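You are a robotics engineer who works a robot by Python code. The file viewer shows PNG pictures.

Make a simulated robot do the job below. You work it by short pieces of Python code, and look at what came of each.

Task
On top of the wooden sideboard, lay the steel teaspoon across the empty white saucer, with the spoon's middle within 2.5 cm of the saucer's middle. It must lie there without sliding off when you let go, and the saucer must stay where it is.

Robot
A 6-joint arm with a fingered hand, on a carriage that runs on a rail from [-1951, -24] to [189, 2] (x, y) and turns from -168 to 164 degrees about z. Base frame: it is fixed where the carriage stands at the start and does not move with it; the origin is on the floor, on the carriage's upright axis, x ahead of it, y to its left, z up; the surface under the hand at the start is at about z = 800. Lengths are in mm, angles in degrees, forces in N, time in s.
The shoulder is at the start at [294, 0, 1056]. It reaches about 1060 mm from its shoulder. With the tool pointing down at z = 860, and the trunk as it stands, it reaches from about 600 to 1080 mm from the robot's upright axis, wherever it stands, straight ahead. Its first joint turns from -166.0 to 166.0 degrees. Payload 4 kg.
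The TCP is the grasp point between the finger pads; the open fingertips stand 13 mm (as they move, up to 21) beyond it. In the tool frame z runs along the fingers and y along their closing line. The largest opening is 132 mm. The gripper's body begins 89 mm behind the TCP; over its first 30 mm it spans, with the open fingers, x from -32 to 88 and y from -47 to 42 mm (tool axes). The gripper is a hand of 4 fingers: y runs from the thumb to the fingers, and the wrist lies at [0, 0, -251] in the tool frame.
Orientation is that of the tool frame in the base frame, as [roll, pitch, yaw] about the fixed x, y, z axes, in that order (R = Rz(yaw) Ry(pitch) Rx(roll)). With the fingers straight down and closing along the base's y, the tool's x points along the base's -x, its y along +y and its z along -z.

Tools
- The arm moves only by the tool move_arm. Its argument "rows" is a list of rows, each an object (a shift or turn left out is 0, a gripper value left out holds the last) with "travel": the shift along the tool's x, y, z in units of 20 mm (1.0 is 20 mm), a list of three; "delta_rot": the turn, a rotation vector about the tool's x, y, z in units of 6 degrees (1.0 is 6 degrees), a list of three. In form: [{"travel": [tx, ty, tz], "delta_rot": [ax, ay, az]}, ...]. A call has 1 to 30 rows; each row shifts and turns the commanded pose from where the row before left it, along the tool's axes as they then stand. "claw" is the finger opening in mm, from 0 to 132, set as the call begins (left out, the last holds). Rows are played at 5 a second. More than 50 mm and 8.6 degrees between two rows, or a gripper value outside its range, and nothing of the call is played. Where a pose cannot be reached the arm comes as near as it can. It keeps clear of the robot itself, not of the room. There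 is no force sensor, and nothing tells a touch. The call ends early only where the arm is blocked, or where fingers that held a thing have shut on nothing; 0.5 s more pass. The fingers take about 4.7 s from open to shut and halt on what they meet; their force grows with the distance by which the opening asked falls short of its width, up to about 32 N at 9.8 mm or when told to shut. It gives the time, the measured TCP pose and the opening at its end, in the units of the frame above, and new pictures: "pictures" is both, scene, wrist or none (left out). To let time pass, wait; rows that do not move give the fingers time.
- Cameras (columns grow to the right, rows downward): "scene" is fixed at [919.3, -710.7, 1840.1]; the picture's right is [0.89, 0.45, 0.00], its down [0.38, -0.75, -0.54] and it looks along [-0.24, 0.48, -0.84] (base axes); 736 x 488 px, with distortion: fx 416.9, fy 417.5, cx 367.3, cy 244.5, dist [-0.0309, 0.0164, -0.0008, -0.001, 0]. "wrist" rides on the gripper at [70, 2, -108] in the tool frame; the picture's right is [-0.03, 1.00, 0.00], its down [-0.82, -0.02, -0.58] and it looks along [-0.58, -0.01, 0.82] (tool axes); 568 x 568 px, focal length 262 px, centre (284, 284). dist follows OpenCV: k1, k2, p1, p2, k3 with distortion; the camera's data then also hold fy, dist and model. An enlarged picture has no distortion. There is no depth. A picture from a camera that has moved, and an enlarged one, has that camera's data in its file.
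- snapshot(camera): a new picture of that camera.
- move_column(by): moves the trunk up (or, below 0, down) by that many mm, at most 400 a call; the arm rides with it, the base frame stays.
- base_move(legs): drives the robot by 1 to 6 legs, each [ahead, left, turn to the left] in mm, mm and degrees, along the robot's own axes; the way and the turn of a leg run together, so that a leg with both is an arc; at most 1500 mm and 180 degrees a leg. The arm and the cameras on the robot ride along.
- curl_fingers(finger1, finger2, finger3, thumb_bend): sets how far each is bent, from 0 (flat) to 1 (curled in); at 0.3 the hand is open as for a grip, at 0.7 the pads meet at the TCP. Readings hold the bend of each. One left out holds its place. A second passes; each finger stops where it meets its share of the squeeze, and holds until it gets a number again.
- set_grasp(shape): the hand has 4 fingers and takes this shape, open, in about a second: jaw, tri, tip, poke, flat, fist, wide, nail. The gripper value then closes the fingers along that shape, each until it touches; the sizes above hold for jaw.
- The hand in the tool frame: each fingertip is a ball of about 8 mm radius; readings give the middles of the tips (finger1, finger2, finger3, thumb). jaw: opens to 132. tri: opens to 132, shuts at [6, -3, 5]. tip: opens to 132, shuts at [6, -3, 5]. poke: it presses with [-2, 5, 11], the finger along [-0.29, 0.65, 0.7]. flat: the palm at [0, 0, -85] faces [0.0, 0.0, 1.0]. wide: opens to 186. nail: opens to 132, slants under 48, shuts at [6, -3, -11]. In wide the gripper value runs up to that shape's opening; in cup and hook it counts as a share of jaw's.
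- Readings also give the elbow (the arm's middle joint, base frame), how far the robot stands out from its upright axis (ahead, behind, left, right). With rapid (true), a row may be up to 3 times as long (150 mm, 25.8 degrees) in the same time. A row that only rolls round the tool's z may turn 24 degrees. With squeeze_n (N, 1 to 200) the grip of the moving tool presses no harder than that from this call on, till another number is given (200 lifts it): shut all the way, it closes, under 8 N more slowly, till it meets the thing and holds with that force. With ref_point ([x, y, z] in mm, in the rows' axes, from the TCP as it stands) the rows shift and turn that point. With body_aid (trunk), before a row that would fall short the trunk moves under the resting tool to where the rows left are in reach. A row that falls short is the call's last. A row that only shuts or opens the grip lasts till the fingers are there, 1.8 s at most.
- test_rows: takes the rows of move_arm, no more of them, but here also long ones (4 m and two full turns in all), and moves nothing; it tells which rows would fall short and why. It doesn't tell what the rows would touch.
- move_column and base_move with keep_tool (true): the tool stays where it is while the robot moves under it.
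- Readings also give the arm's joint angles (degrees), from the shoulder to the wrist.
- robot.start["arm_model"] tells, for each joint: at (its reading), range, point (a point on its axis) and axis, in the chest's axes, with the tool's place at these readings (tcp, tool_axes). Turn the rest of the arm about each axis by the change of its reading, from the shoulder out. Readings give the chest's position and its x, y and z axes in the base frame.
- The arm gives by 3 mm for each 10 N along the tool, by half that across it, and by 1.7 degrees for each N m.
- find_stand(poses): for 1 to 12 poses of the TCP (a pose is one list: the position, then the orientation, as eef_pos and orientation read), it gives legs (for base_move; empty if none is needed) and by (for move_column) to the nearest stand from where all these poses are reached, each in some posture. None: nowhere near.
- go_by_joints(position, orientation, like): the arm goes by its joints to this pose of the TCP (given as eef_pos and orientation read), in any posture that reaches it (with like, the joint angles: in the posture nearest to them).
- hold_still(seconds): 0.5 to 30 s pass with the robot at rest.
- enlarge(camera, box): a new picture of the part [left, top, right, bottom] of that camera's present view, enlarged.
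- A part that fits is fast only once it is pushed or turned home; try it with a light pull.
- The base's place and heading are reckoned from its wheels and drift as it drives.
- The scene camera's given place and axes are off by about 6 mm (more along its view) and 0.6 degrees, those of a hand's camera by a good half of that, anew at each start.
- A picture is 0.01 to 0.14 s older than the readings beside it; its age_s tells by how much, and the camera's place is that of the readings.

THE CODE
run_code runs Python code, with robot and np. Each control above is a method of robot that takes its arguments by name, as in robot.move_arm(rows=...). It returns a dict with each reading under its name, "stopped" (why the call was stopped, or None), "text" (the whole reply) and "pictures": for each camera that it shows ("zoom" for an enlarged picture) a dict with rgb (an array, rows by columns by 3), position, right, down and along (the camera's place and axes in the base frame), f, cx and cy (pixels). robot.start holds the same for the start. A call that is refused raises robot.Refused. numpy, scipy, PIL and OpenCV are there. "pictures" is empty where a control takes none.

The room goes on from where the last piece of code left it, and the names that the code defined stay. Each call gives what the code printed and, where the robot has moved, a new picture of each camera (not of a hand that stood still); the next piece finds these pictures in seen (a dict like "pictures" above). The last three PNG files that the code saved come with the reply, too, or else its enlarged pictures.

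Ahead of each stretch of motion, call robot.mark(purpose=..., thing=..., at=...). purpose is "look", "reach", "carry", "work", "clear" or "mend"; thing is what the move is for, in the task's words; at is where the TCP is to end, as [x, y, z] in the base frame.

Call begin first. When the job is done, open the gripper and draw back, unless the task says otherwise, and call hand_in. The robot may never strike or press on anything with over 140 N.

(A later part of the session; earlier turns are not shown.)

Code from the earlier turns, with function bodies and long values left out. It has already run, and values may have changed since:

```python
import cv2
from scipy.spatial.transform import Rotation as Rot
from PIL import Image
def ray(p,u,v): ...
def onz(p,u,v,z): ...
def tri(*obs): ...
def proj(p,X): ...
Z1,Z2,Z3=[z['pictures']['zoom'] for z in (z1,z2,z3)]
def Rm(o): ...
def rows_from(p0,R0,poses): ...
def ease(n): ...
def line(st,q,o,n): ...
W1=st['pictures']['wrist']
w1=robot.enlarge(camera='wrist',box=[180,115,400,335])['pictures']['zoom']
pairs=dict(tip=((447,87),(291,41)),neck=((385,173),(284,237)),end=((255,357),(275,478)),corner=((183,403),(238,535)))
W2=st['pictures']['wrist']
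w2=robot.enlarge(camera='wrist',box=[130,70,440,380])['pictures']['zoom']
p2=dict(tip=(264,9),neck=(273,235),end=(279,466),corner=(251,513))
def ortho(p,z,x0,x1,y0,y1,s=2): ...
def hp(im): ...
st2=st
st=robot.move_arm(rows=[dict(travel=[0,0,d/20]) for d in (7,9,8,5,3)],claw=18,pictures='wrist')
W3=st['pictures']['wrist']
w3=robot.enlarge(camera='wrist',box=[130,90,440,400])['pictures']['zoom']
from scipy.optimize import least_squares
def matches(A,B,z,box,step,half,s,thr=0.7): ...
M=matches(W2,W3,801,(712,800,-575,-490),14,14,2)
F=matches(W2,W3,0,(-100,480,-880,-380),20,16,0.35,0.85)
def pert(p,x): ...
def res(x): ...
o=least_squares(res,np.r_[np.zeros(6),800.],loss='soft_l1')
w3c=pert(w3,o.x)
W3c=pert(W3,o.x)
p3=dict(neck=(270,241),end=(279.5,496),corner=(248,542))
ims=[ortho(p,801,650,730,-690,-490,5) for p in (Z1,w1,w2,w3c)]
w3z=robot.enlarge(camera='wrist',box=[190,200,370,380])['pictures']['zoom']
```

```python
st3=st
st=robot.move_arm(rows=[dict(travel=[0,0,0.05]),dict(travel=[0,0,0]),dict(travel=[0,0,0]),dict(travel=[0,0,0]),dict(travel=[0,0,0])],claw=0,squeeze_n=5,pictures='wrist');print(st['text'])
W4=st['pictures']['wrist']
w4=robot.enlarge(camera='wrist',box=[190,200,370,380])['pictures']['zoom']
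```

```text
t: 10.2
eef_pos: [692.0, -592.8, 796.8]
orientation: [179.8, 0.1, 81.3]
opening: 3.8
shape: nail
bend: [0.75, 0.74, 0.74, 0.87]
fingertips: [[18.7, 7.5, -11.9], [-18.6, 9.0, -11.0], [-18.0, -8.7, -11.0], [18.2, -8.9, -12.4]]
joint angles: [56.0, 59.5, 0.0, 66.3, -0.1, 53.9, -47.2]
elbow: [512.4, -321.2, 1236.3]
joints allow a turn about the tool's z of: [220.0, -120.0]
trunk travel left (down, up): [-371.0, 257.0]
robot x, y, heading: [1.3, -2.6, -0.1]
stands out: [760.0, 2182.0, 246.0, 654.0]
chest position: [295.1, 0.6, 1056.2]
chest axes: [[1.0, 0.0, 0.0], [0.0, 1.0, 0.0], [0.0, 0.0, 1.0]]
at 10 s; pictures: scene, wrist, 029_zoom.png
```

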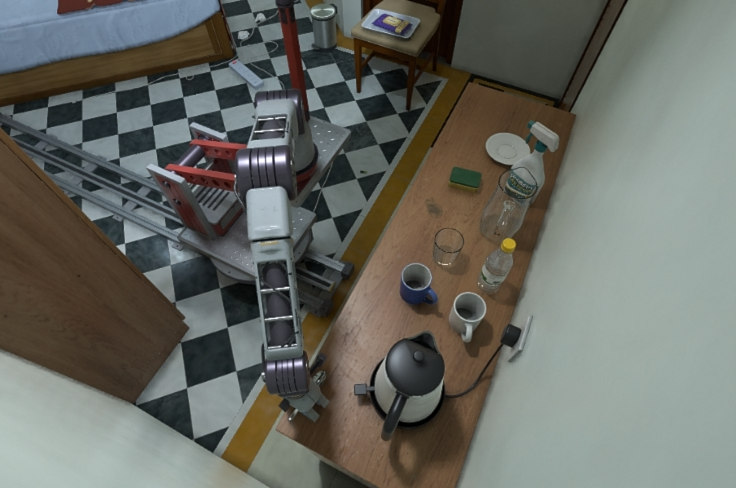

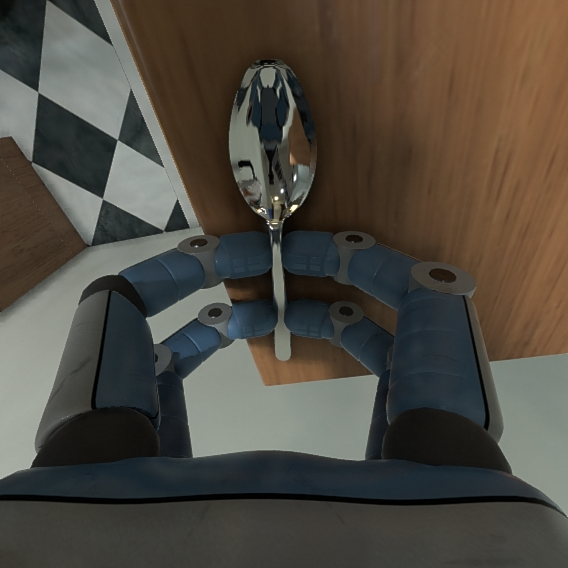

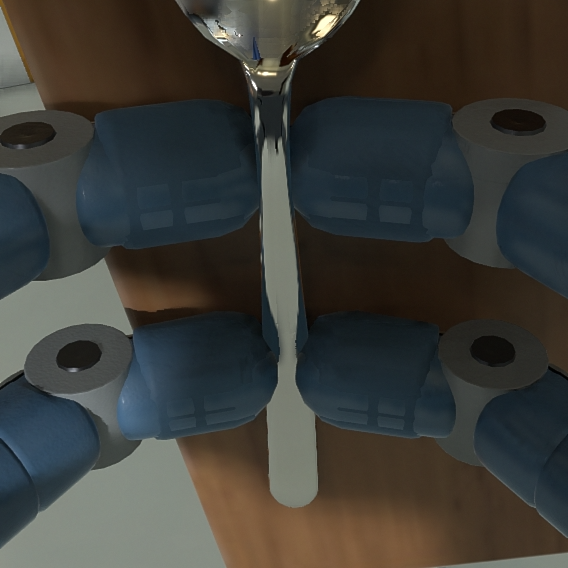

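```python
robot.mark(purpose='carry',thing='steel teaspoon',at=[880,425,815])
st4=st
st=robot.move_arm(rows=[dict(travel=[0,0,-d/20]) for d in (5,8,8,8,8)],pictures='wrist');print(st['text'])
W5=st['pictures']['wrist']
w5=robot.enlarge(camera='wrist',box=[190,200,370,380])['pictures']['zoom']
```

```text
t: 11.7
eef_pos: [693.5, -592.1, 834.6]
orientation: [179.8, 0.1, 81.3]
opening: 2.9
shape: nail
bend: [0.75, 0.74, 0.74, 0.87]
fingertips: [[18.1, 8.7, -11.3], [-18.1, 8.7, -12.1], [-18.0, -8.7, -11.0], [18.2, -8.9, -12.4]]
joint angles: [56.0, 56.4, 0.0, 66.5, 0.0, 56.9, -47.2]
elbow: [504.2, -311.9, 1257.7]
joints allow a turn about the tool's z of: [220.0, -120.0]
trunk travel left (down, up): [-371.0, 257.0]
robot x, y, heading: [1.3, -2.6, -0.1]
stands out: [759.0, 2182.0, 246.0, 652.0]
chest position: [295.1, 0.6, 1056.2]
chest axes: [[1.0, 0.0, 0.0], [0.0, 1.0, 0.0], [0.0, 0.0, 1.0]]
at 12 s; pictures: scene, wrist, 032_zoom.png
```

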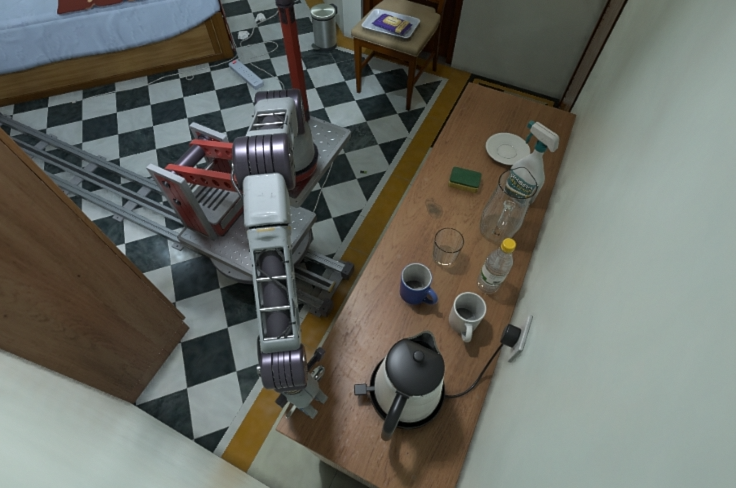

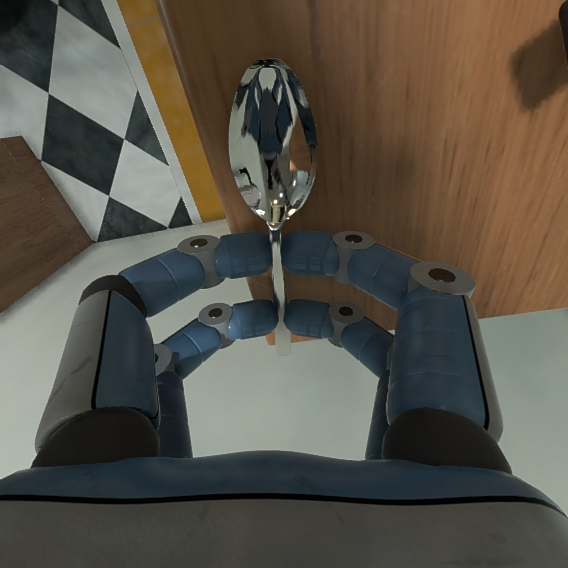

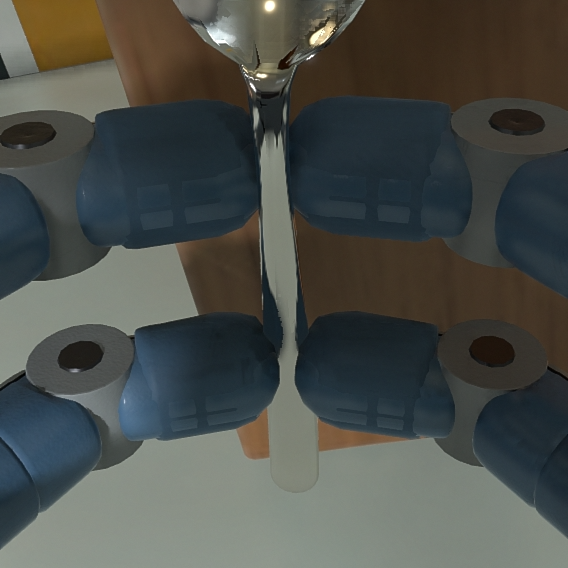

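```python
import time
from scipy.interpolate import PchipInterpolator
def curve(st,pts,o,n):
    P=np.array([st['eef_pos']]+pts,float);d=np.r_[0,np.cumsum(np.linalg.norm(np.diff(P,axis=0),axis=1))]
    f=PchipInterpolator(d/d[-1],P);R0=Rm(st['orientation']);rv=(R0.inv()*Rm(o)).as_rotvec()
    t=np.arange(1,n+1)/n;ss=0.8*(t*t*(3-2*t))+0.2*t
    return rows_from(P[0],R0,[(f(s),R0*Rot.from_rotvec(rv*s)) for s in ss]),f(ss)
rows,pp=curve(st,[[696,-520,880],[702,-340,920],[712,-60,922],[740,200,910],[800,360,895],[880,424,880]],[180,0,81.3],30)
print(pp,max(np.linalg.norm(r['travel'])*20 for r in rows))
time.sleep(1.5)
r=robot.enlarge(camera='wrist',box=[190,200,370,380]);w5b=r['pictures']['zoom'];print(r['text'])
print(robot.test_rows(rows=rows)['text'])
```

```text
[[ 693.79 -583.95  840.97]
 [ 694.23 -571.27  850.58]
 [ 694.83 -554.12  862.49]
 [ 695.57 -532.44  874.76]
 [ 696.47 -506.    884.97]
 [ 697.52 -474.68  895.31]
 [ 698.7  -438.82  905.47]
 [ 700.01 -399.12  914.06]
 [ 701.43 -356.58  919.32]
 [ 702.92 -312.17  920.39]
 [ 704.34 -265.6   920.95]
 [ 705.78 -217.23  921.39]
 [ 707.38 -167.57  921.72]
 [ 709.29 -117.15  921.92]
 [ 711.65  -66.51  922.  ]
 [ 714.71  -15.88  921.47]
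 [ 718.67   34.59  919.78]
 [ 723.59   84.18  917.3 ]
 [ 729.47  132.2   914.4 ]
 [ 736.27  178.02  911.42]
 [ 744.35  221.55  908.56]
 [ 755.86  264.01  905.36]
 [ 770.    302.87  901.88]
 [ 785.56  335.96  898.26]
 [ 801.48  362.12  894.67]
 [ 819.65  382.53  890.98]
 [ 839.    398.49  887.36]
 [ 856.63  410.45  884.18]
 [ 870.66  418.84  881.67]
 [ 880.    424.    880.  ]] 50.72275618211421
3.16 times; it has an f, cx and cy of its own
every row is in reach
fingertips at the last pose, as now bent (base frame): [[894.0, 440.0, 890.0], [889.0, 404.0, 891.0], [872.0, 407.0, 890.0], [877.0, 442.0, 891.0]]
at 12 s; pictures: scene, wrist, 034_zoom.png
```

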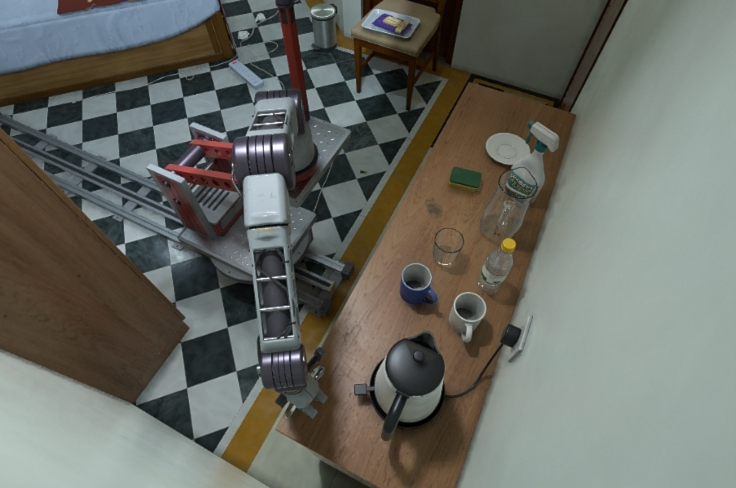

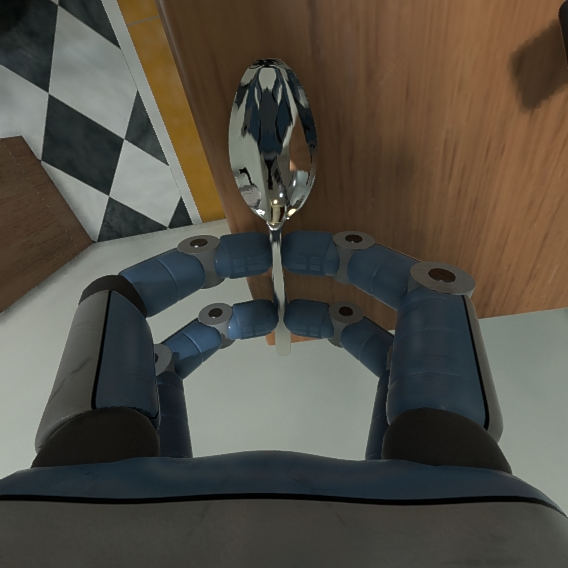

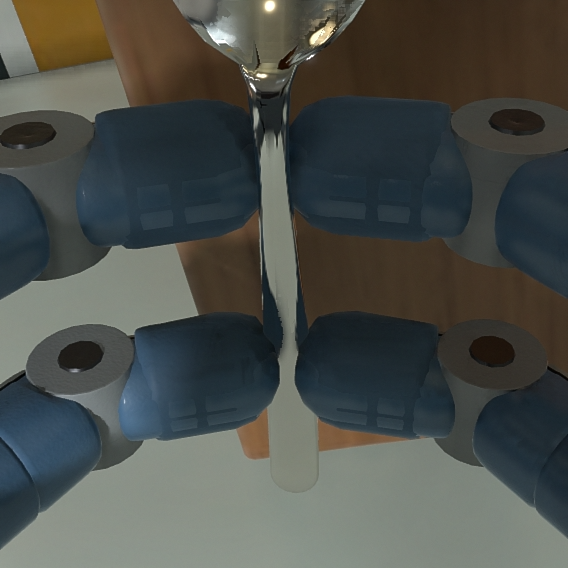

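```python
def curve(st,pts,o,n,ramp=0.22):
    P=np.array([st['eef_pos']]+pts,float);d=np.r_[0,np.cumsum(np.linalg.norm(np.diff(P,axis=0),axis=1))]
    f=PchipInterpolator(d/d[-1],P);R0=Rm(st['orientation']);rv=(R0.inv()*Rm(o)).as_rotvec()
    t=(np.arange(n)+.5)/n;v=np.minimum(1,np.minimum(t,1-t)/ramp+0.05);ss=np.cumsum(v)/v.sum()
    return rows_from(P[0],R0,[(f(s),R0*Rot.from_rotvec(rv*s)) for s in ss]),f(ss)
rows,pp=curve(st,[[696,-520,872],[702,-340,908],[712,-60,910],[740,200,900],[795,355,885],[872,420,872]],[180,0,81.3],30)
print(max(np.linalg.norm(r['travel'])*20 for r in rows))
st=robot.move_arm(rows=rows,pictures='both');print(st['text'])
W6=st['pictures']['wrist']
w6=robot.enlarge(camera='wrist',box=[130,40,470,380])['pictures']['zoom']
s6=robot.enlarge(camera='scene',box=[440,40,600,200])['pictures']['zoom']
```

```text
46.551508519518194
t: 18.0
eef_pos: [874.5, 420.4, 870.9]
orientation: [179.9, 0.1, 81.3]
opening: 2.9
shape: nail
bend: [0.75, 0.74, 0.74, 0.6]
fingertips: [[18.1, 8.7, -11.3], [-17.4, 8.5, -10.9], [-18.0, -8.7, -11.0], [17.6, -8.6, -10.6]]
joint angles: [-35.9, 54.5, 0.0, 64.5, -0.2, 61.1, 44.7]
elbow: [595.7, 214.6, 1268.1]
joints allow a turn about the tool's z of: [120.0, -210.0]
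trunk travel left (down, up): [-371.0, 257.0]
robot x, y, heading: [1.3, -2.6, -0.1]
stands out: [941.0, 2182.0, 515.0, 238.0]
chest position: [295.1, 0.6, 1056.2]
chest axes: [[1.0, 0.0, 0.0], [0.0, 1.0, 0.0], [0.0, 0.0, 1.0]]
at 18 s; pictures: scene, wrist, 038_zoom.png, 039_zoom.png
```

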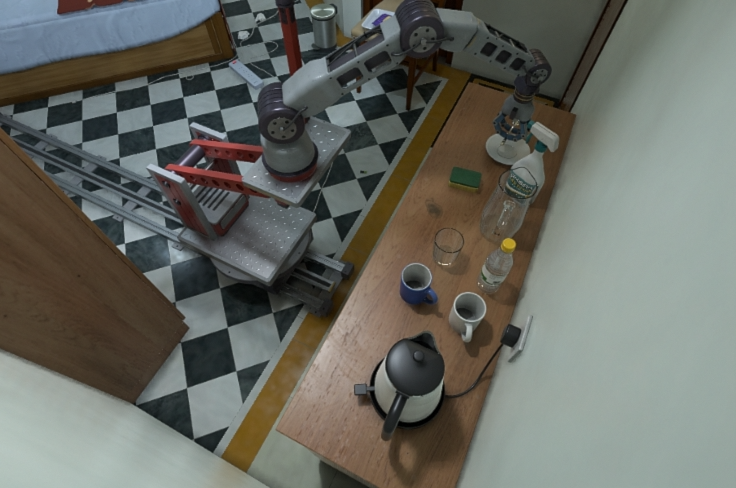

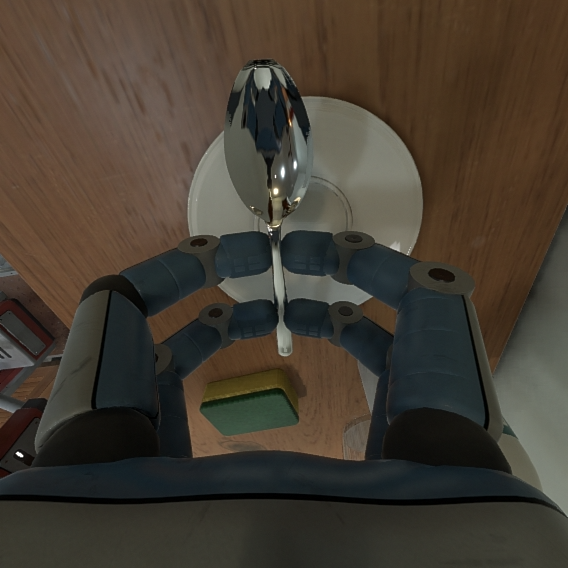

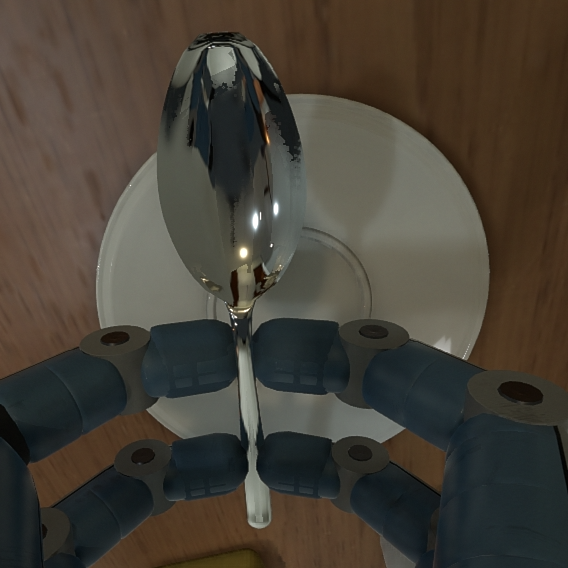

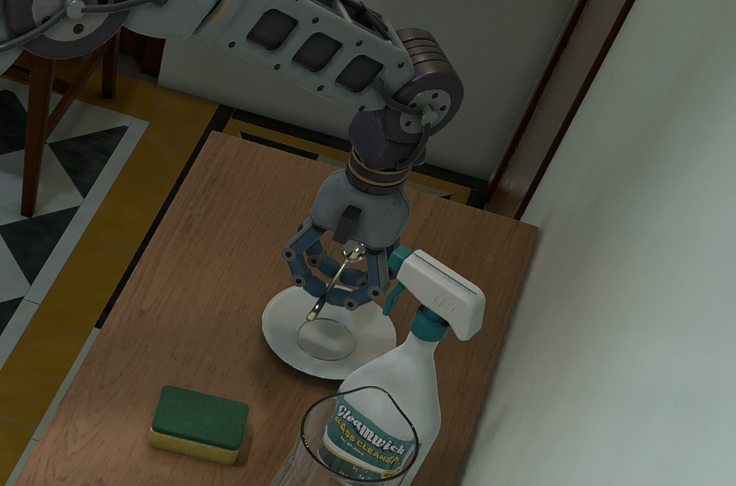

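```python
def circ(p,uvs,z):
    X=np.array([onz(p,u,v,z)[:2] for u,v in uvs]);A=np.c_[2*X,np.ones(len(X))];s=np.linalg.lstsq(A,(X**2).sum(1),rcond=None)[0]
    r=np.sqrt(s[2]+s[:2]@s[:2]);return s[:2],round(r,1),round(float(np.std(np.linalg.norm(X-s[:2],axis=1))),2)
def cal(p):
    q=dict(p);R=Rot.from_rotvec(np.radians(1.0)*p['down'])
    for k in('right','down','along'):q[k]=R.apply(p[k])
    return q
rimw=[(300,94),(350,100),(400,121),(450,165),(480,222),(490,275),(484,322),(470,354),(96,292),(100,250),(120,198),(155,154),(150,413),(175,434),(395,435)]
rims=[(224,200),(233,171),(270,143),(320,136),(370,147),(410,171),(440,218),(340,291),(300,283),(260,262),(234,231)]
ringw=[(305,228),(340,242),(362,268),(372,305),(208,305),(211,290)]
rings=[(278,217),(320,190),(376,232),(335,260),(295,245),(360,203)]
for z in (806,812,816,820,824): print(z,circ(cal(w6),rimw,z),circ(Z2,rims,z))
for z in (802,806,810): print('ring',z,circ(cal(w6),ringw,z),circ(Z2,rings,z))
s6b=robot.enlarge(camera='scene',box=[470,100,550,175])['pictures']['zoom']
w6b=robot.enlarge(camera='wrist',box=[190,200,370,380])['pictures']['zoom']
a=Image.fromarray(np.hstack([ortho(p,817,790,980,320,520,4) for p in (cal(w6),Z2)]));a.save('a.png')
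Image.fromarray(s6b['rgb'][60:460,180:560]).resize((950,1000),Image.LANCZOS).save('b.png')
Image.fromarray(np.hstack([w5['rgb'],w6b['rgb']])).save('c.png')
```

```text
806 (array([890.46, 405.09]), np.float64(81.9), 0.55) (array([878.62, 445.14]), np.float64(76.6), 0.58)
812 (array([890.34, 407.96]), np.float64(79.1), 0.53) (array([878.86, 438.44]), np.float64(76.2), 0.58)
816 (array([890.26, 409.87]), np.float64(77.2), 0.51) (array([879.01, 433.97]), np.float64(75.9), 0.58)
820 (array([890.18, 411.79]), np.float64(75.3), 0.5) (array([879.17, 429.5 ]), np.float64(75.6), 0.58)
824 (array([890.1, 413.7]), np.float64(73.4), 0.49) (array([879.33, 425.03]), np.float64(75.3), 0.57)
ring 802 (array([890.41, 409.88]), np.float64(35.1), 0.24) (array([879.17, 436.  ]), np.float64(34.3), 0.46)
ring 806 (array([890.33, 411.64]), np.float64(34.4), 0.23) (array([879.32, 431.58]), np.float64(34.2), 0.46)
ring 810 (array([890.26, 413.4 ]), np.float64(33.6), 0.23) (array([879.48, 427.16]), np.float64(34.1), 0.46)
at 18 s; pictures: a.png, b.png, c.png
```

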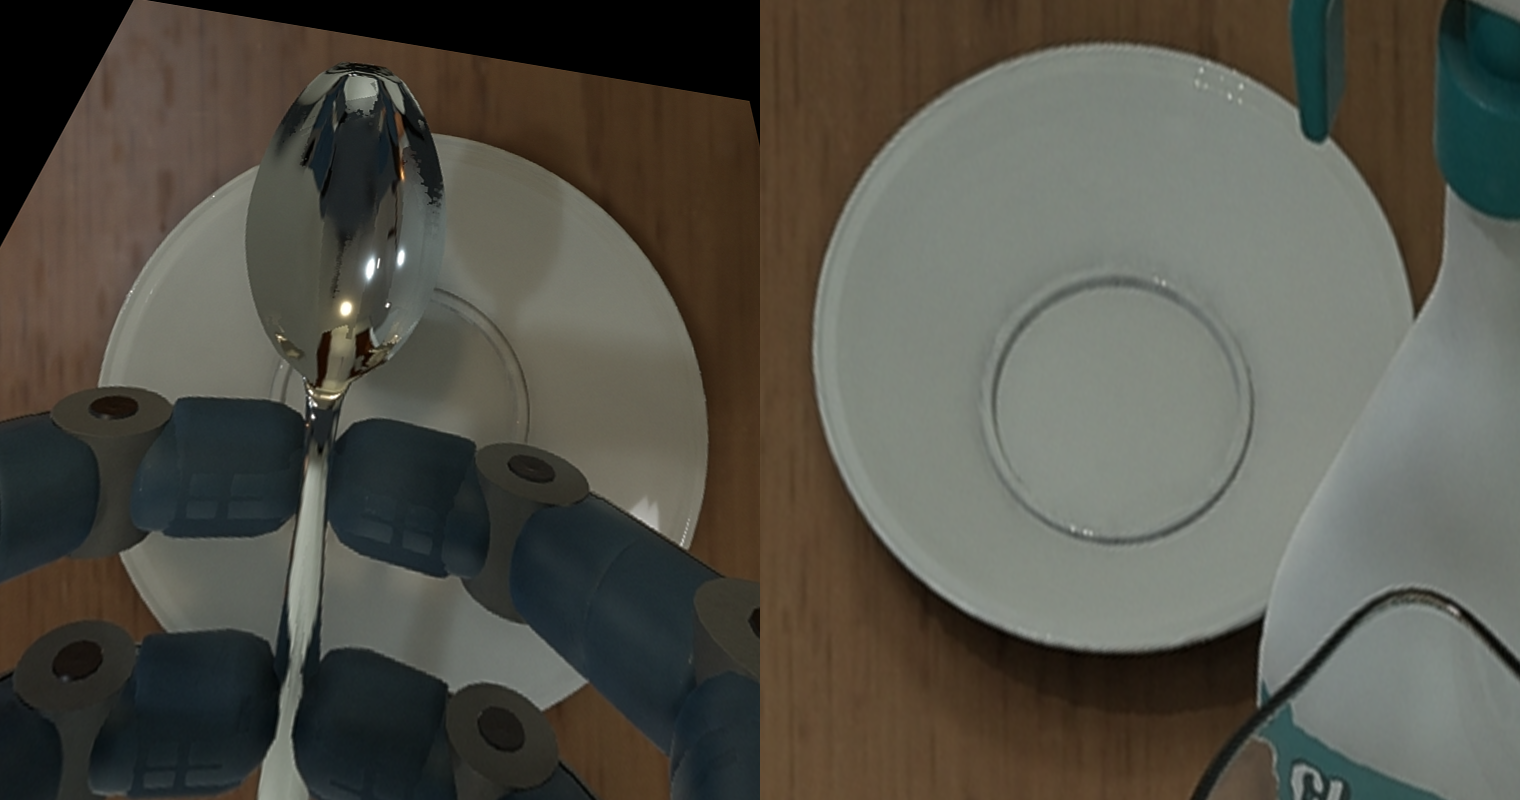

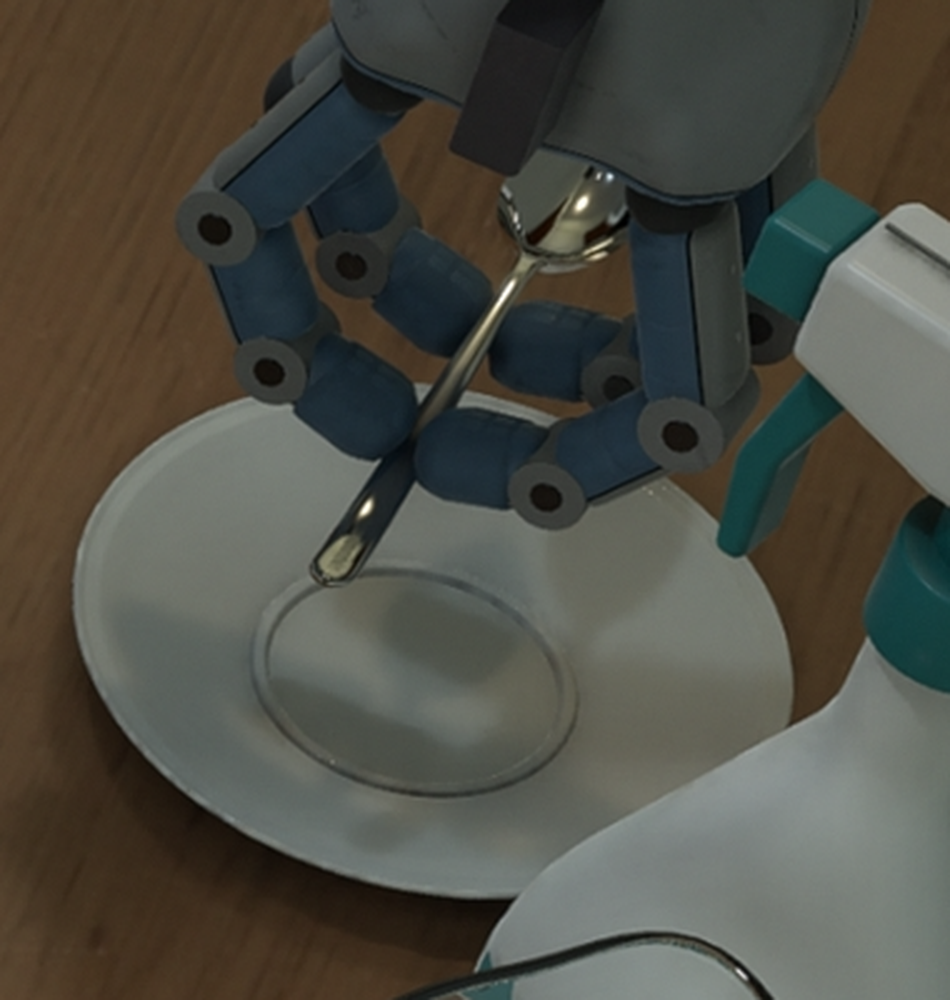

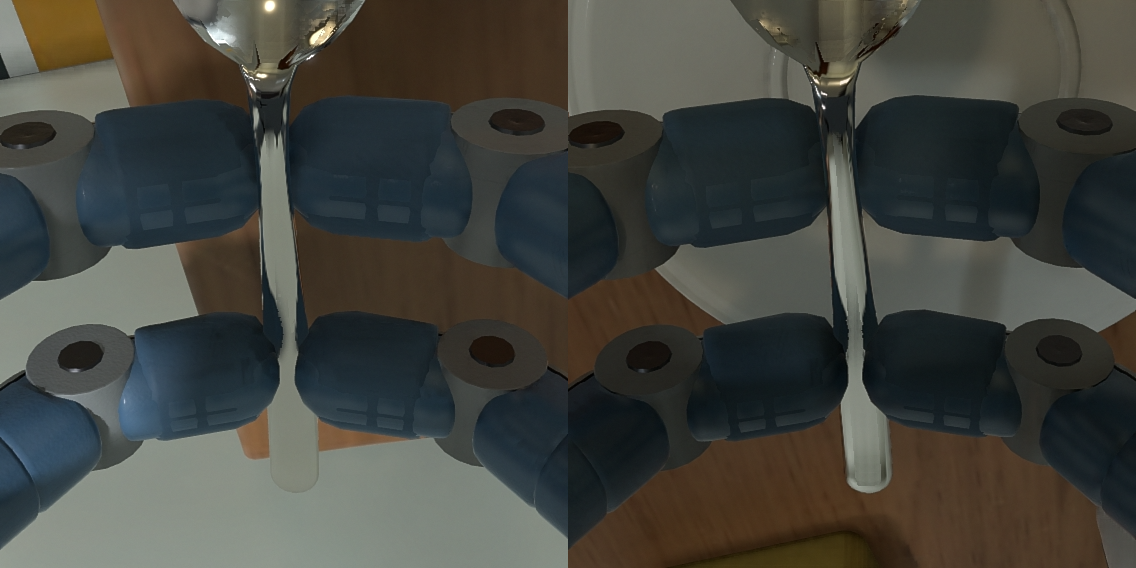

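```python
def tcp_cam(st,W): return W['position']-Rm(st['orientation']).apply([70,2,-108])
print(tcp_cam(st2,W2),tcp_cam(st3,W3),tcp_cam(st4,W4),tcp_cam(st,W6))
st6=st
cur=dict(eef_pos=[873.2,420.2,871.4],orientation=st['orientation'])
Rt=Rm([180,0,81.3])*Rot.from_rotvec([0,-7.5,0],degrees=True)
print(Rt.apply([1,0,0]),Rt.as_euler('xyz',degrees=True))
rows,pp=curve(cur,[[884,409,848],[889,404,828],[889,404,814.5]],Rt.as_euler('xyz',degrees=True),10,0.4)
print(pp)
t=robot.test_rows(rows=rows)['text'];print(t)
if t.startswith('every'):
    st=robot.move_arm(rows=rows,pictures='both');print(st['text'])
    W7=st['pictures']['wrist']
    w7=robot.enlarge(camera='wrist',box=[90,30,470,410])['pictures']['zoom']
    s7=robot.enlarge(camera='scene',box=[470,105,550,180])['pictures']['zoom']
    Image.fromarray(s7['rgb'][60:460,180:560]).resize((950,1000),Image.LANCZOS).save('b.png')
    Image.fromarray(w7['rgb']).resize((1136,1136),Image.LANCZOS).save('a.png')
```

```text
[ 694.11 -591.75  830.59] [ 693.51 -592.85  798.29] [ 693.38 -593.24  799.12] [874.59 418.89 871.52]
[ 0.15  0.98 -0.13] [180.    7.5  81.3]
[[874.   419.36 870.07]
 [875.87 417.41 866.78]
 [878.63 414.53 861.39]
 [881.96 411.08 853.7 ]
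 [885.01 407.98 845.03]
 [887.92 405.07 835.83]
 [889.   404.   827.04]
 [889.   404.   820.47]
 [889.   404.   816.25]
 [889.   404.   814.5 ]]
every row is in reach
fingertips at the last pose, as now bent (base frame): [[901.0, 421.0, 822.0], [897.0, 386.0, 827.0], [879.0, 389.0, 827.0], [885.0, 424.0, 822.0]]
t: 20.3
eef_pos: [890.3, 403.9, 814.5]
orientation: [180.0, 7.3, 81.2]
opening: 2.8
shape: nail
bend: [0.75, 0.74, 0.74, 0.87]
fingertips: [[18.1, 8.7, -11.3], [-17.4, 8.5, -10.9], [-18.0, -8.7, -11.0], [17.6, -8.6, -10.6]]
joint angles: [-35.9, 62.7, 0.0, 57.0, -5.6, 65.5, 47.3]
elbow: [615.8, 232.8, 1215.3]
joints allow a turn about the tool's z of: [120.0, -220.0]
trunk travel left (down, up): [-371.0, 257.0]
robot x, y, heading: [1.3, -2.6, -0.1]
stands out: [957.0, 2182.0, 513.0, 238.0]
chest position: [295.1, 0.6, 1056.2]
chest axes: [[1.0, 0.0, 0.0], [0.0, 1.0, 0.0], [0.0, 0.0, 1.0]]
at 20 s; pictures: scene, wrist, b.png, a.png
```

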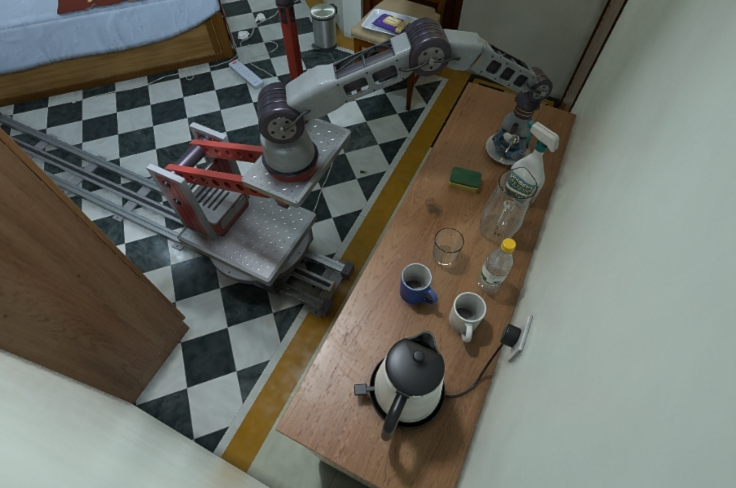

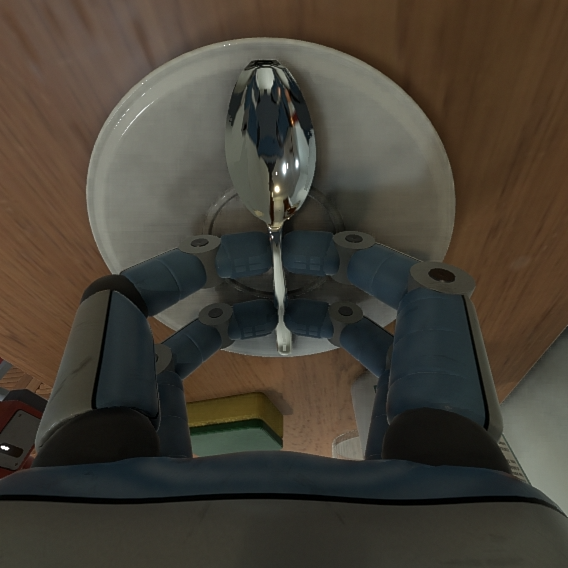

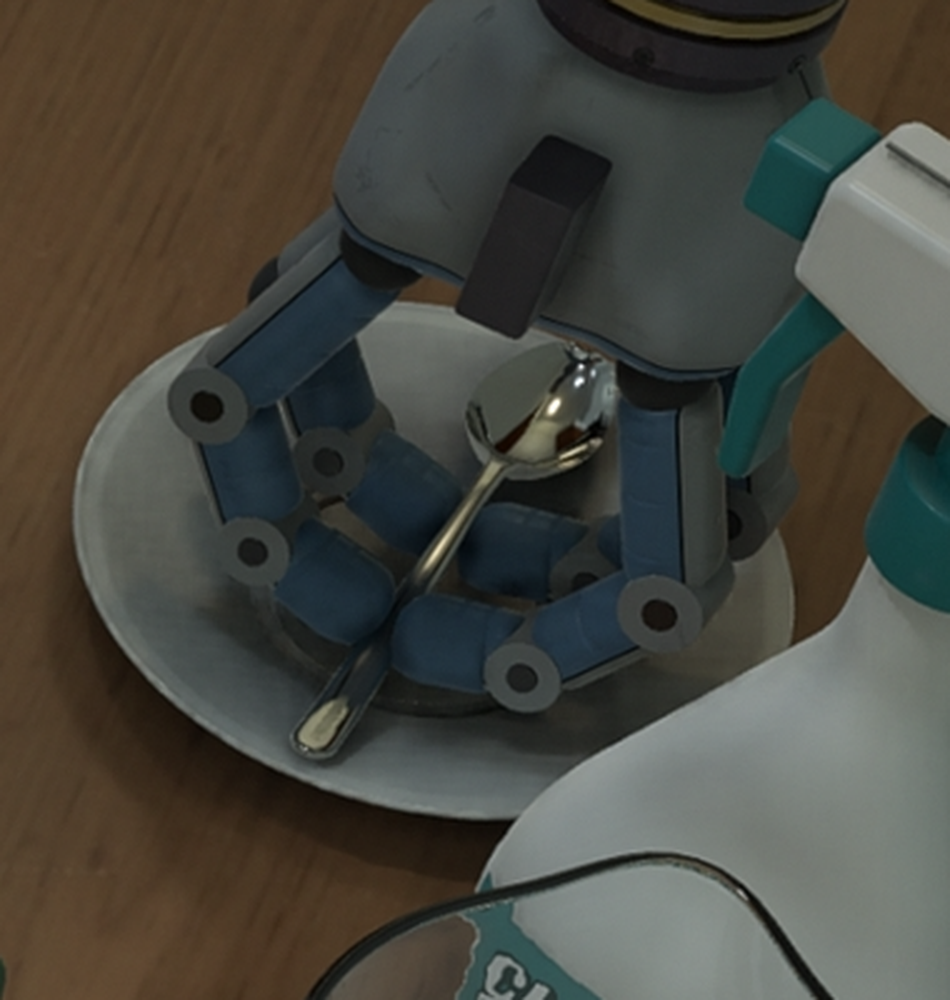

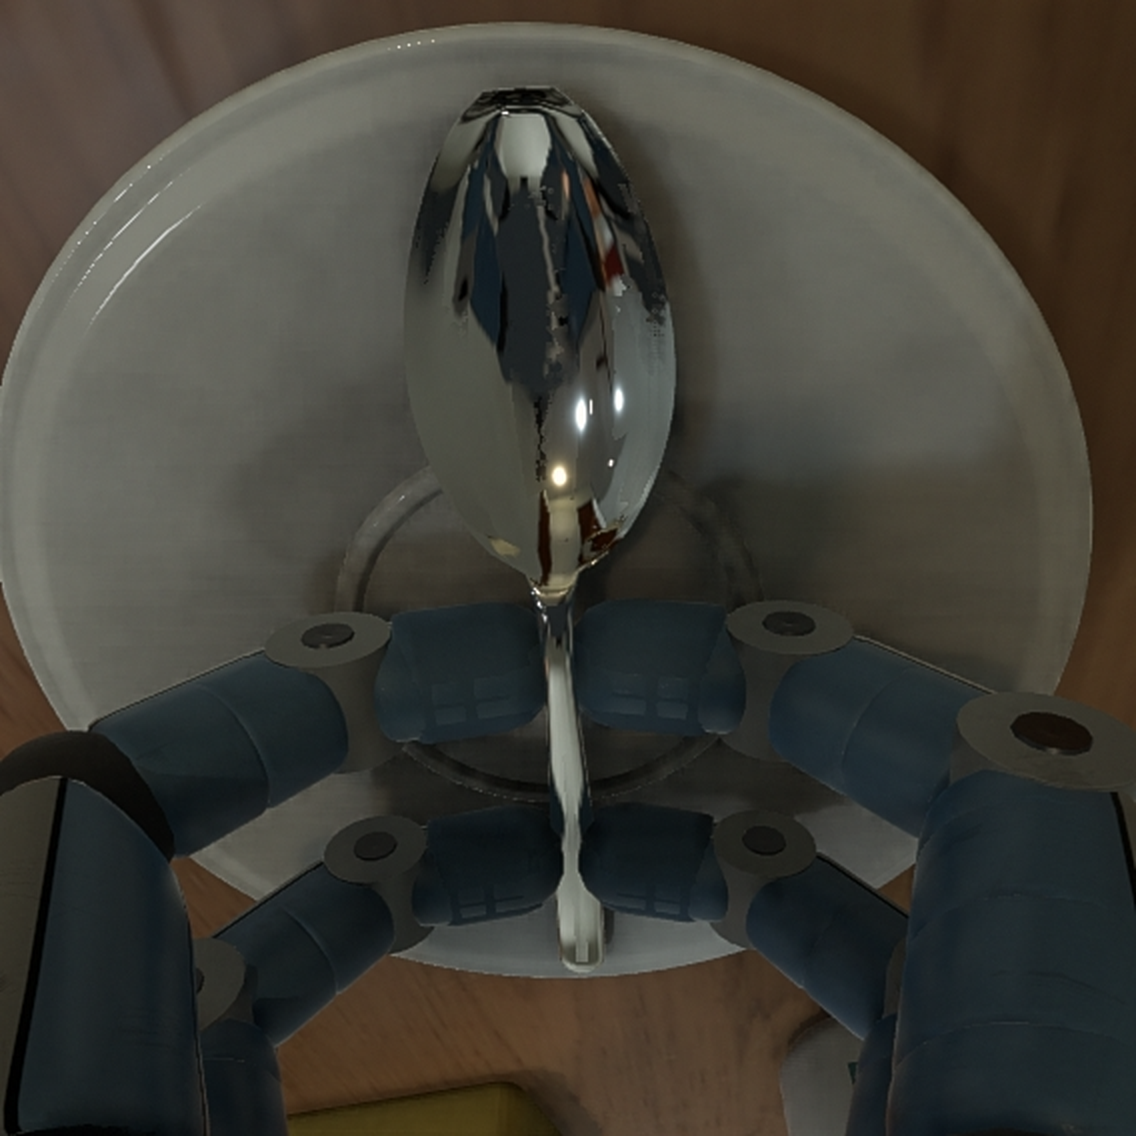

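```python
rim7=np.array([(540,22),(700,43),(850,108),(960,196),(1050,330),(1092,510),(1075,640),(900,875),(700,963),(450,970),(220,880),(30,662),(2,385),(100,205),(250,88),(400,35)])/2
for z in (816,818,820,822): print(z,circ(cal(w7),rim7,z),circ(cal(w6),rimw,z))
ring7=np.array([(428,466),(365,520),(338,590),(765,590),(740,525),(680,470),(440,775),(530,800),(650,787)])/2
for z in (804,806,808,810): print('ring',z,circ(cal(w7),ring7,z),circ(cal(w6),ringw,z))
c7=circ(cal(w7),rim7,819)[0];cs=circ(Z2,rims,819)[0]
s7c=dict(s7);s7c['position']=s7['position']+np.r_[c7-cs,0]
f=lambda u,v:(180+u/2.5,60+v/2.5)
print('end',tri((s7c,*f(310,754)),(cal(w7),291,485)))
print('neck',tri((s7c,*f(499,464)),(cal(w7),276.5,297)))
print('tip',tri((s7c,*f(585,346)),(cal(w7),259,44)))
print(tcp_cam(st,W7))
```

```text
816 (array([888.82, 409.87]), np.float64(78.2), 0.38) (array([890.26, 409.87]), np.float64(77.2), 0.51)
818 (array([889.13, 411.44]), np.float64(76.6), 0.38) (array([890.22, 410.83]), np.float64(76.2), 0.51)
820 (array([889.45, 413.02]), np.float64(75.0), 0.37) (array([890.18, 411.79]), np.float64(75.3), 0.5)
822 (array([889.77, 414.59]), np.float64(73.3), 0.36) (array([890.14, 412.74]), np.float64(74.3), 0.5)
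ring 804 (array([889.03, 411.75]), np.float64(35.8), 0.3) (array([890.37, 410.76]), np.float64(34.7), 0.24)
ring 806 (array([889.31, 413.12]), np.float64(35.1), 0.3) (array([890.33, 411.64]), np.float64(34.4), 0.23)
ring 808 (array([889.59, 414.48]), np.float64(34.4), 0.29) (array([890.3 , 412.52]), np.float64(34.0), 0.23)
ring 810 (array([889.87, 415.84]), np.float64(33.8), 0.29) (array([890.26, 413.4 ]), np.float64(33.6), 0.23)
end (array([882.8 , 342.86, 820.68]), [0.8480677282471987, 0.8480677282473401])
neck (array([894.17, 435.82, 826.53]), [0.5181041336786103, 0.5181041336787008])
tip (array([900.28, 483.13, 822.99]), [0.6492268144492166, 0.6492268144493553])
[889.4  403.53 813.87]
at 20 s; pictures: none, as the robot has not moved
```

```python
R=Rm(st['orientation'])
st=robot.move_arm(rows=[dict(travel=(R.inv().apply([0,0,-d])/20).tolist()) for d in (1.7,1.0)]);print(st['eef_pos'])
robot.mark(purpose='clear',thing='steel teaspoon',at=[790,380,960])
st=robot.move_arm(rows=[dict(travel=[0,0,0])],claw=24,pictures='both');print(st['text'])
s8=robot.enlarge(camera='scene',box=[470,105,550,180])['pictures']['zoom']
```

```text
[890.2, 403.5, 812.5]
t: 22.4
eef_pos: [889.4, 402.3, 811.0]
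orientation: [180.0, 7.2, 81.2]
opening: 23.8
shape: nail
bend: [0.68, 0.68, 0.68, 0.52]
fingertips: [[17.4, 19.7, -11.3], [-17.7, 20.0, -10.9], [-17.6, -20.3, -11.4], [18.1, -19.2, -10.8]]
joint angles: [-35.9, 62.8, 0.0, 57.1, -5.6, 65.3, 47.3]
elbow: [615.2, 231.5, 1212.8]
joints allow a turn about the tool's z of: [120.0, -220.0]
trunk travel left (down, up): [-371.0, 257.0]
robot x, y, heading: [1.3, -2.6, -0.1]
stands out: [965.0, 2182.0, 513.0, 238.0]
chest position: [295.1, 0.6, 1056.2]
chest axes: [[1.0, 0.0, 0.0], [0.0, 1.0, 0.0], [0.0, 0.0, 1.0]]
at 22 s; pictures: scene, wrist, 050_zoom.png
```

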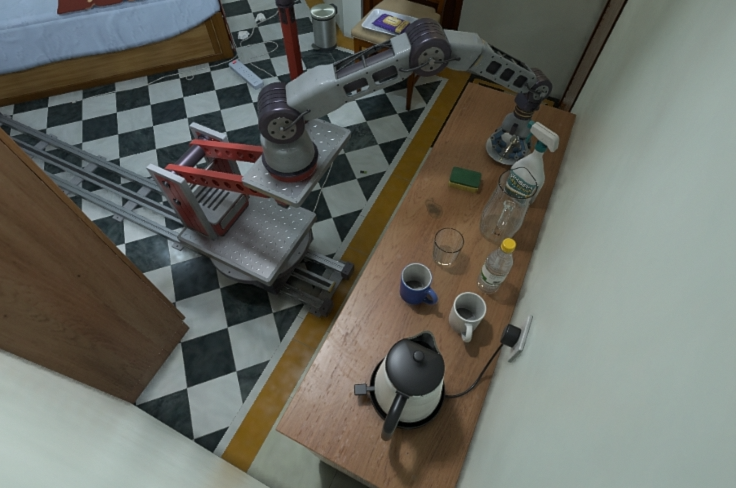

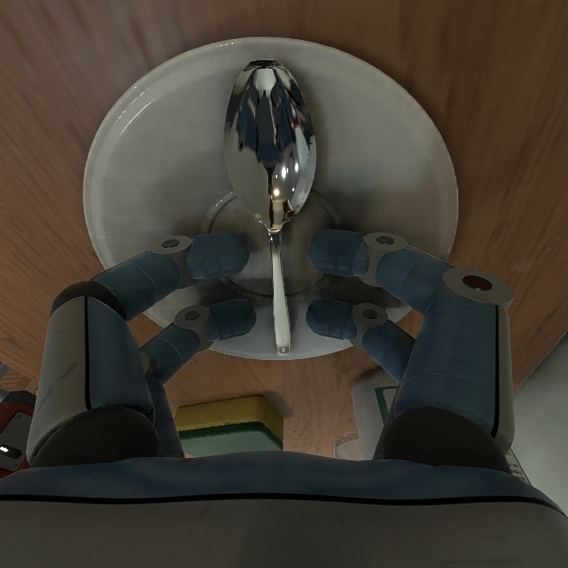

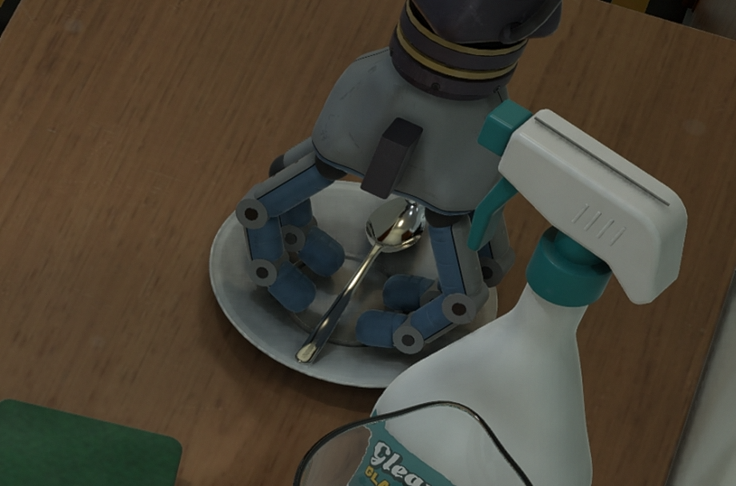

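```python
robot.mark(purpose='clear',thing='steel teaspoon',at=[850,412,985])
rows,pp=curve(st,[[889.4,403,850],[880,408,920],[850,412,985]],st['orientation'],10,0.25)
st=robot.move_arm(rows=rows,claw=70,pictures='both');print(st['text'])
W9=st['pictures']['wrist']
s9=robot.enlarge(camera='scene',box=[465,105,565,205])['pictures']['zoom']
u,v=proj(W9,[890,412,815])
w9=robot.enlarge(camera='wrist',box=[int(u-100),int(v-100),int(u+100),int(v+100)])['pictures']['zoom']
Image.fromarray(np.hstack([ortho(p,819,790,980,320,520,3) for p in (cal(w9),s9,Z2)])).save('a.png')
Image.fromarray(np.vstack([Z2['rgb'],s9['rgb']])).save('b.png')
```

```text
t: 24.8
eef_pos: [852.7, 414.4, 985.6]
orientation: [180.0, 7.2, 81.2]
opening: 70.1
shape: nail
bend: [0.49, 0.49, 0.49, 0.47]
fingertips: [[18.1, 43.0, 4.4], [-18.0, 42.8, 3.8], [-17.9, -42.9, 4.3], [18.7, -43.0, 4.0]]
joint angles: [-38.5, 48.8, 0.0, 57.9, -5.0, 78.7, 48.5]
elbow: [564.9, 216.9, 1305.8]
joints allow a turn about the tool's z of: [120.0, -220.0]
trunk travel left (down, up): [-371.0, 257.0]
robot x, y, heading: [1.3, -2.6, -0.1]
stands out: [928.0, 2182.0, 525.0, 237.0]
chest position: [295.1, 0.6, 1056.2]
chest axes: [[1.0, 0.0, 0.0001], [0.0, 1.0, 0.0], [-0.0001, 0.0, 1.0]]
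at 25 s; pictures: scene, wrist, a.png, b.png
```

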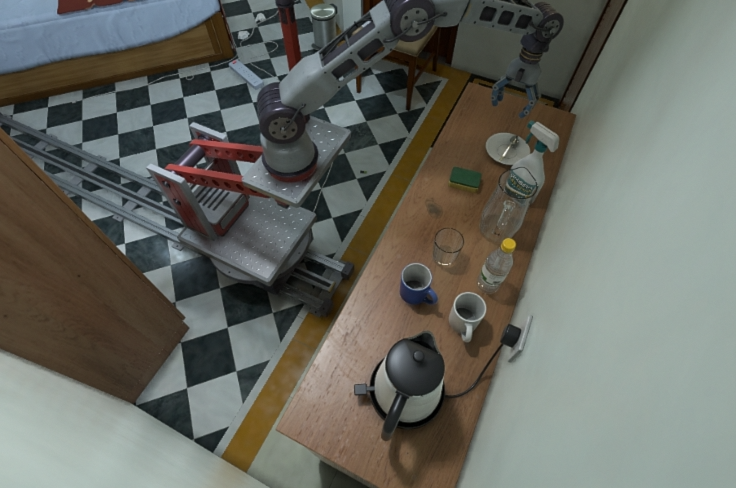

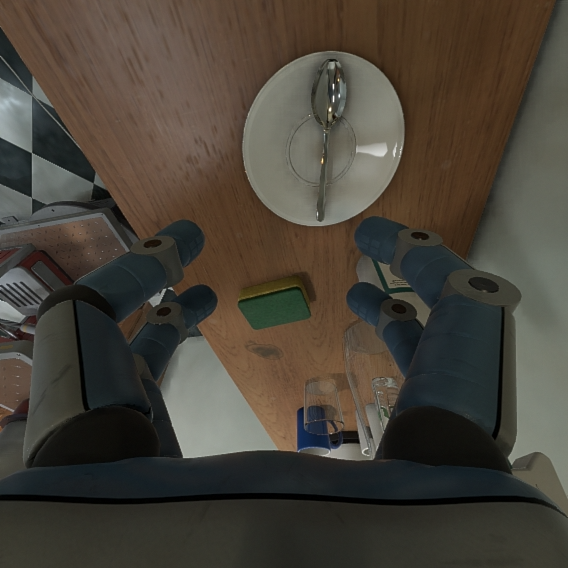

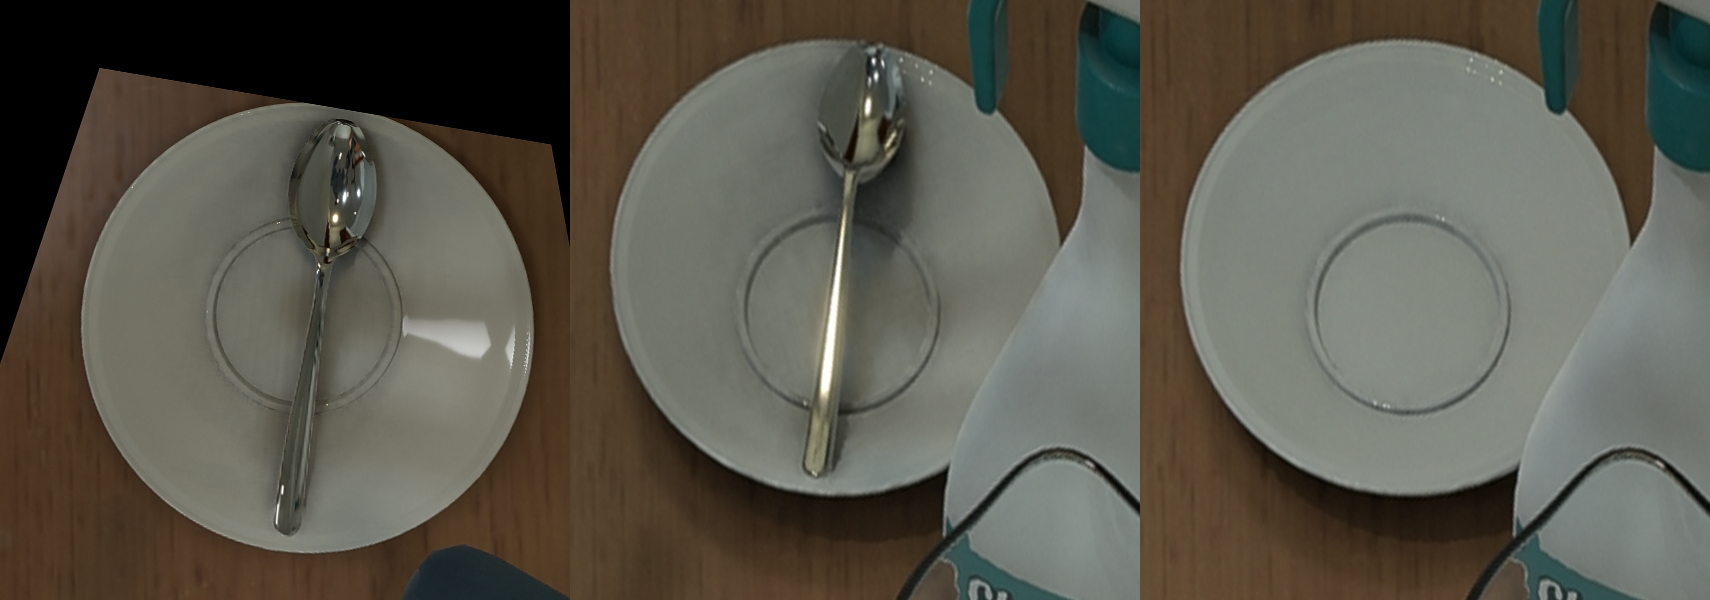

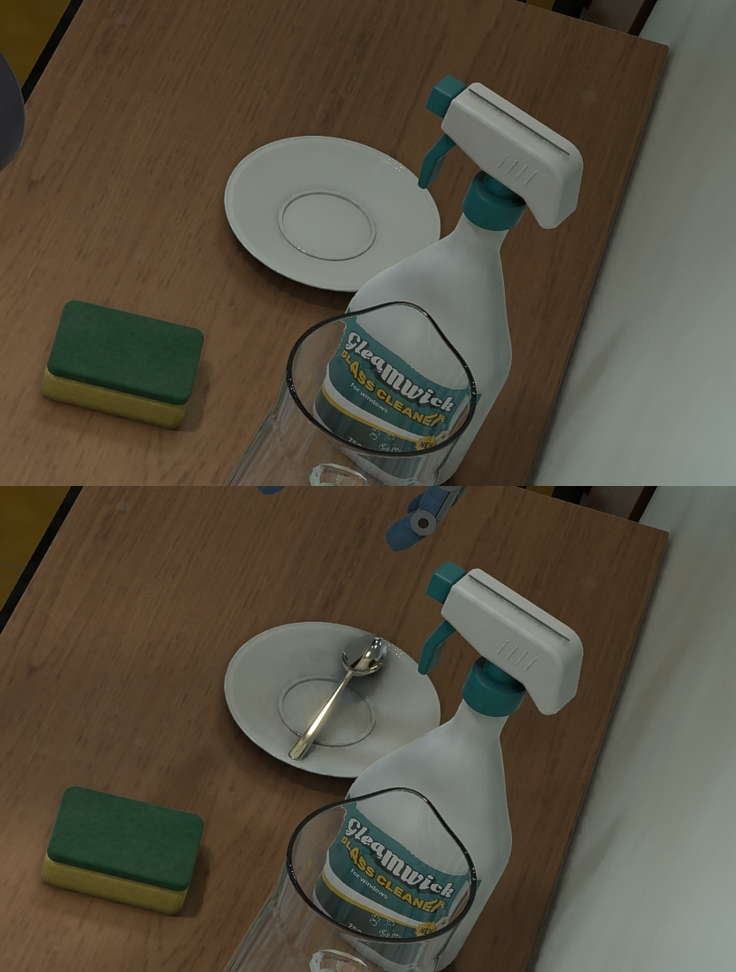

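Request:
hand_in()

```text
Handed in.
```

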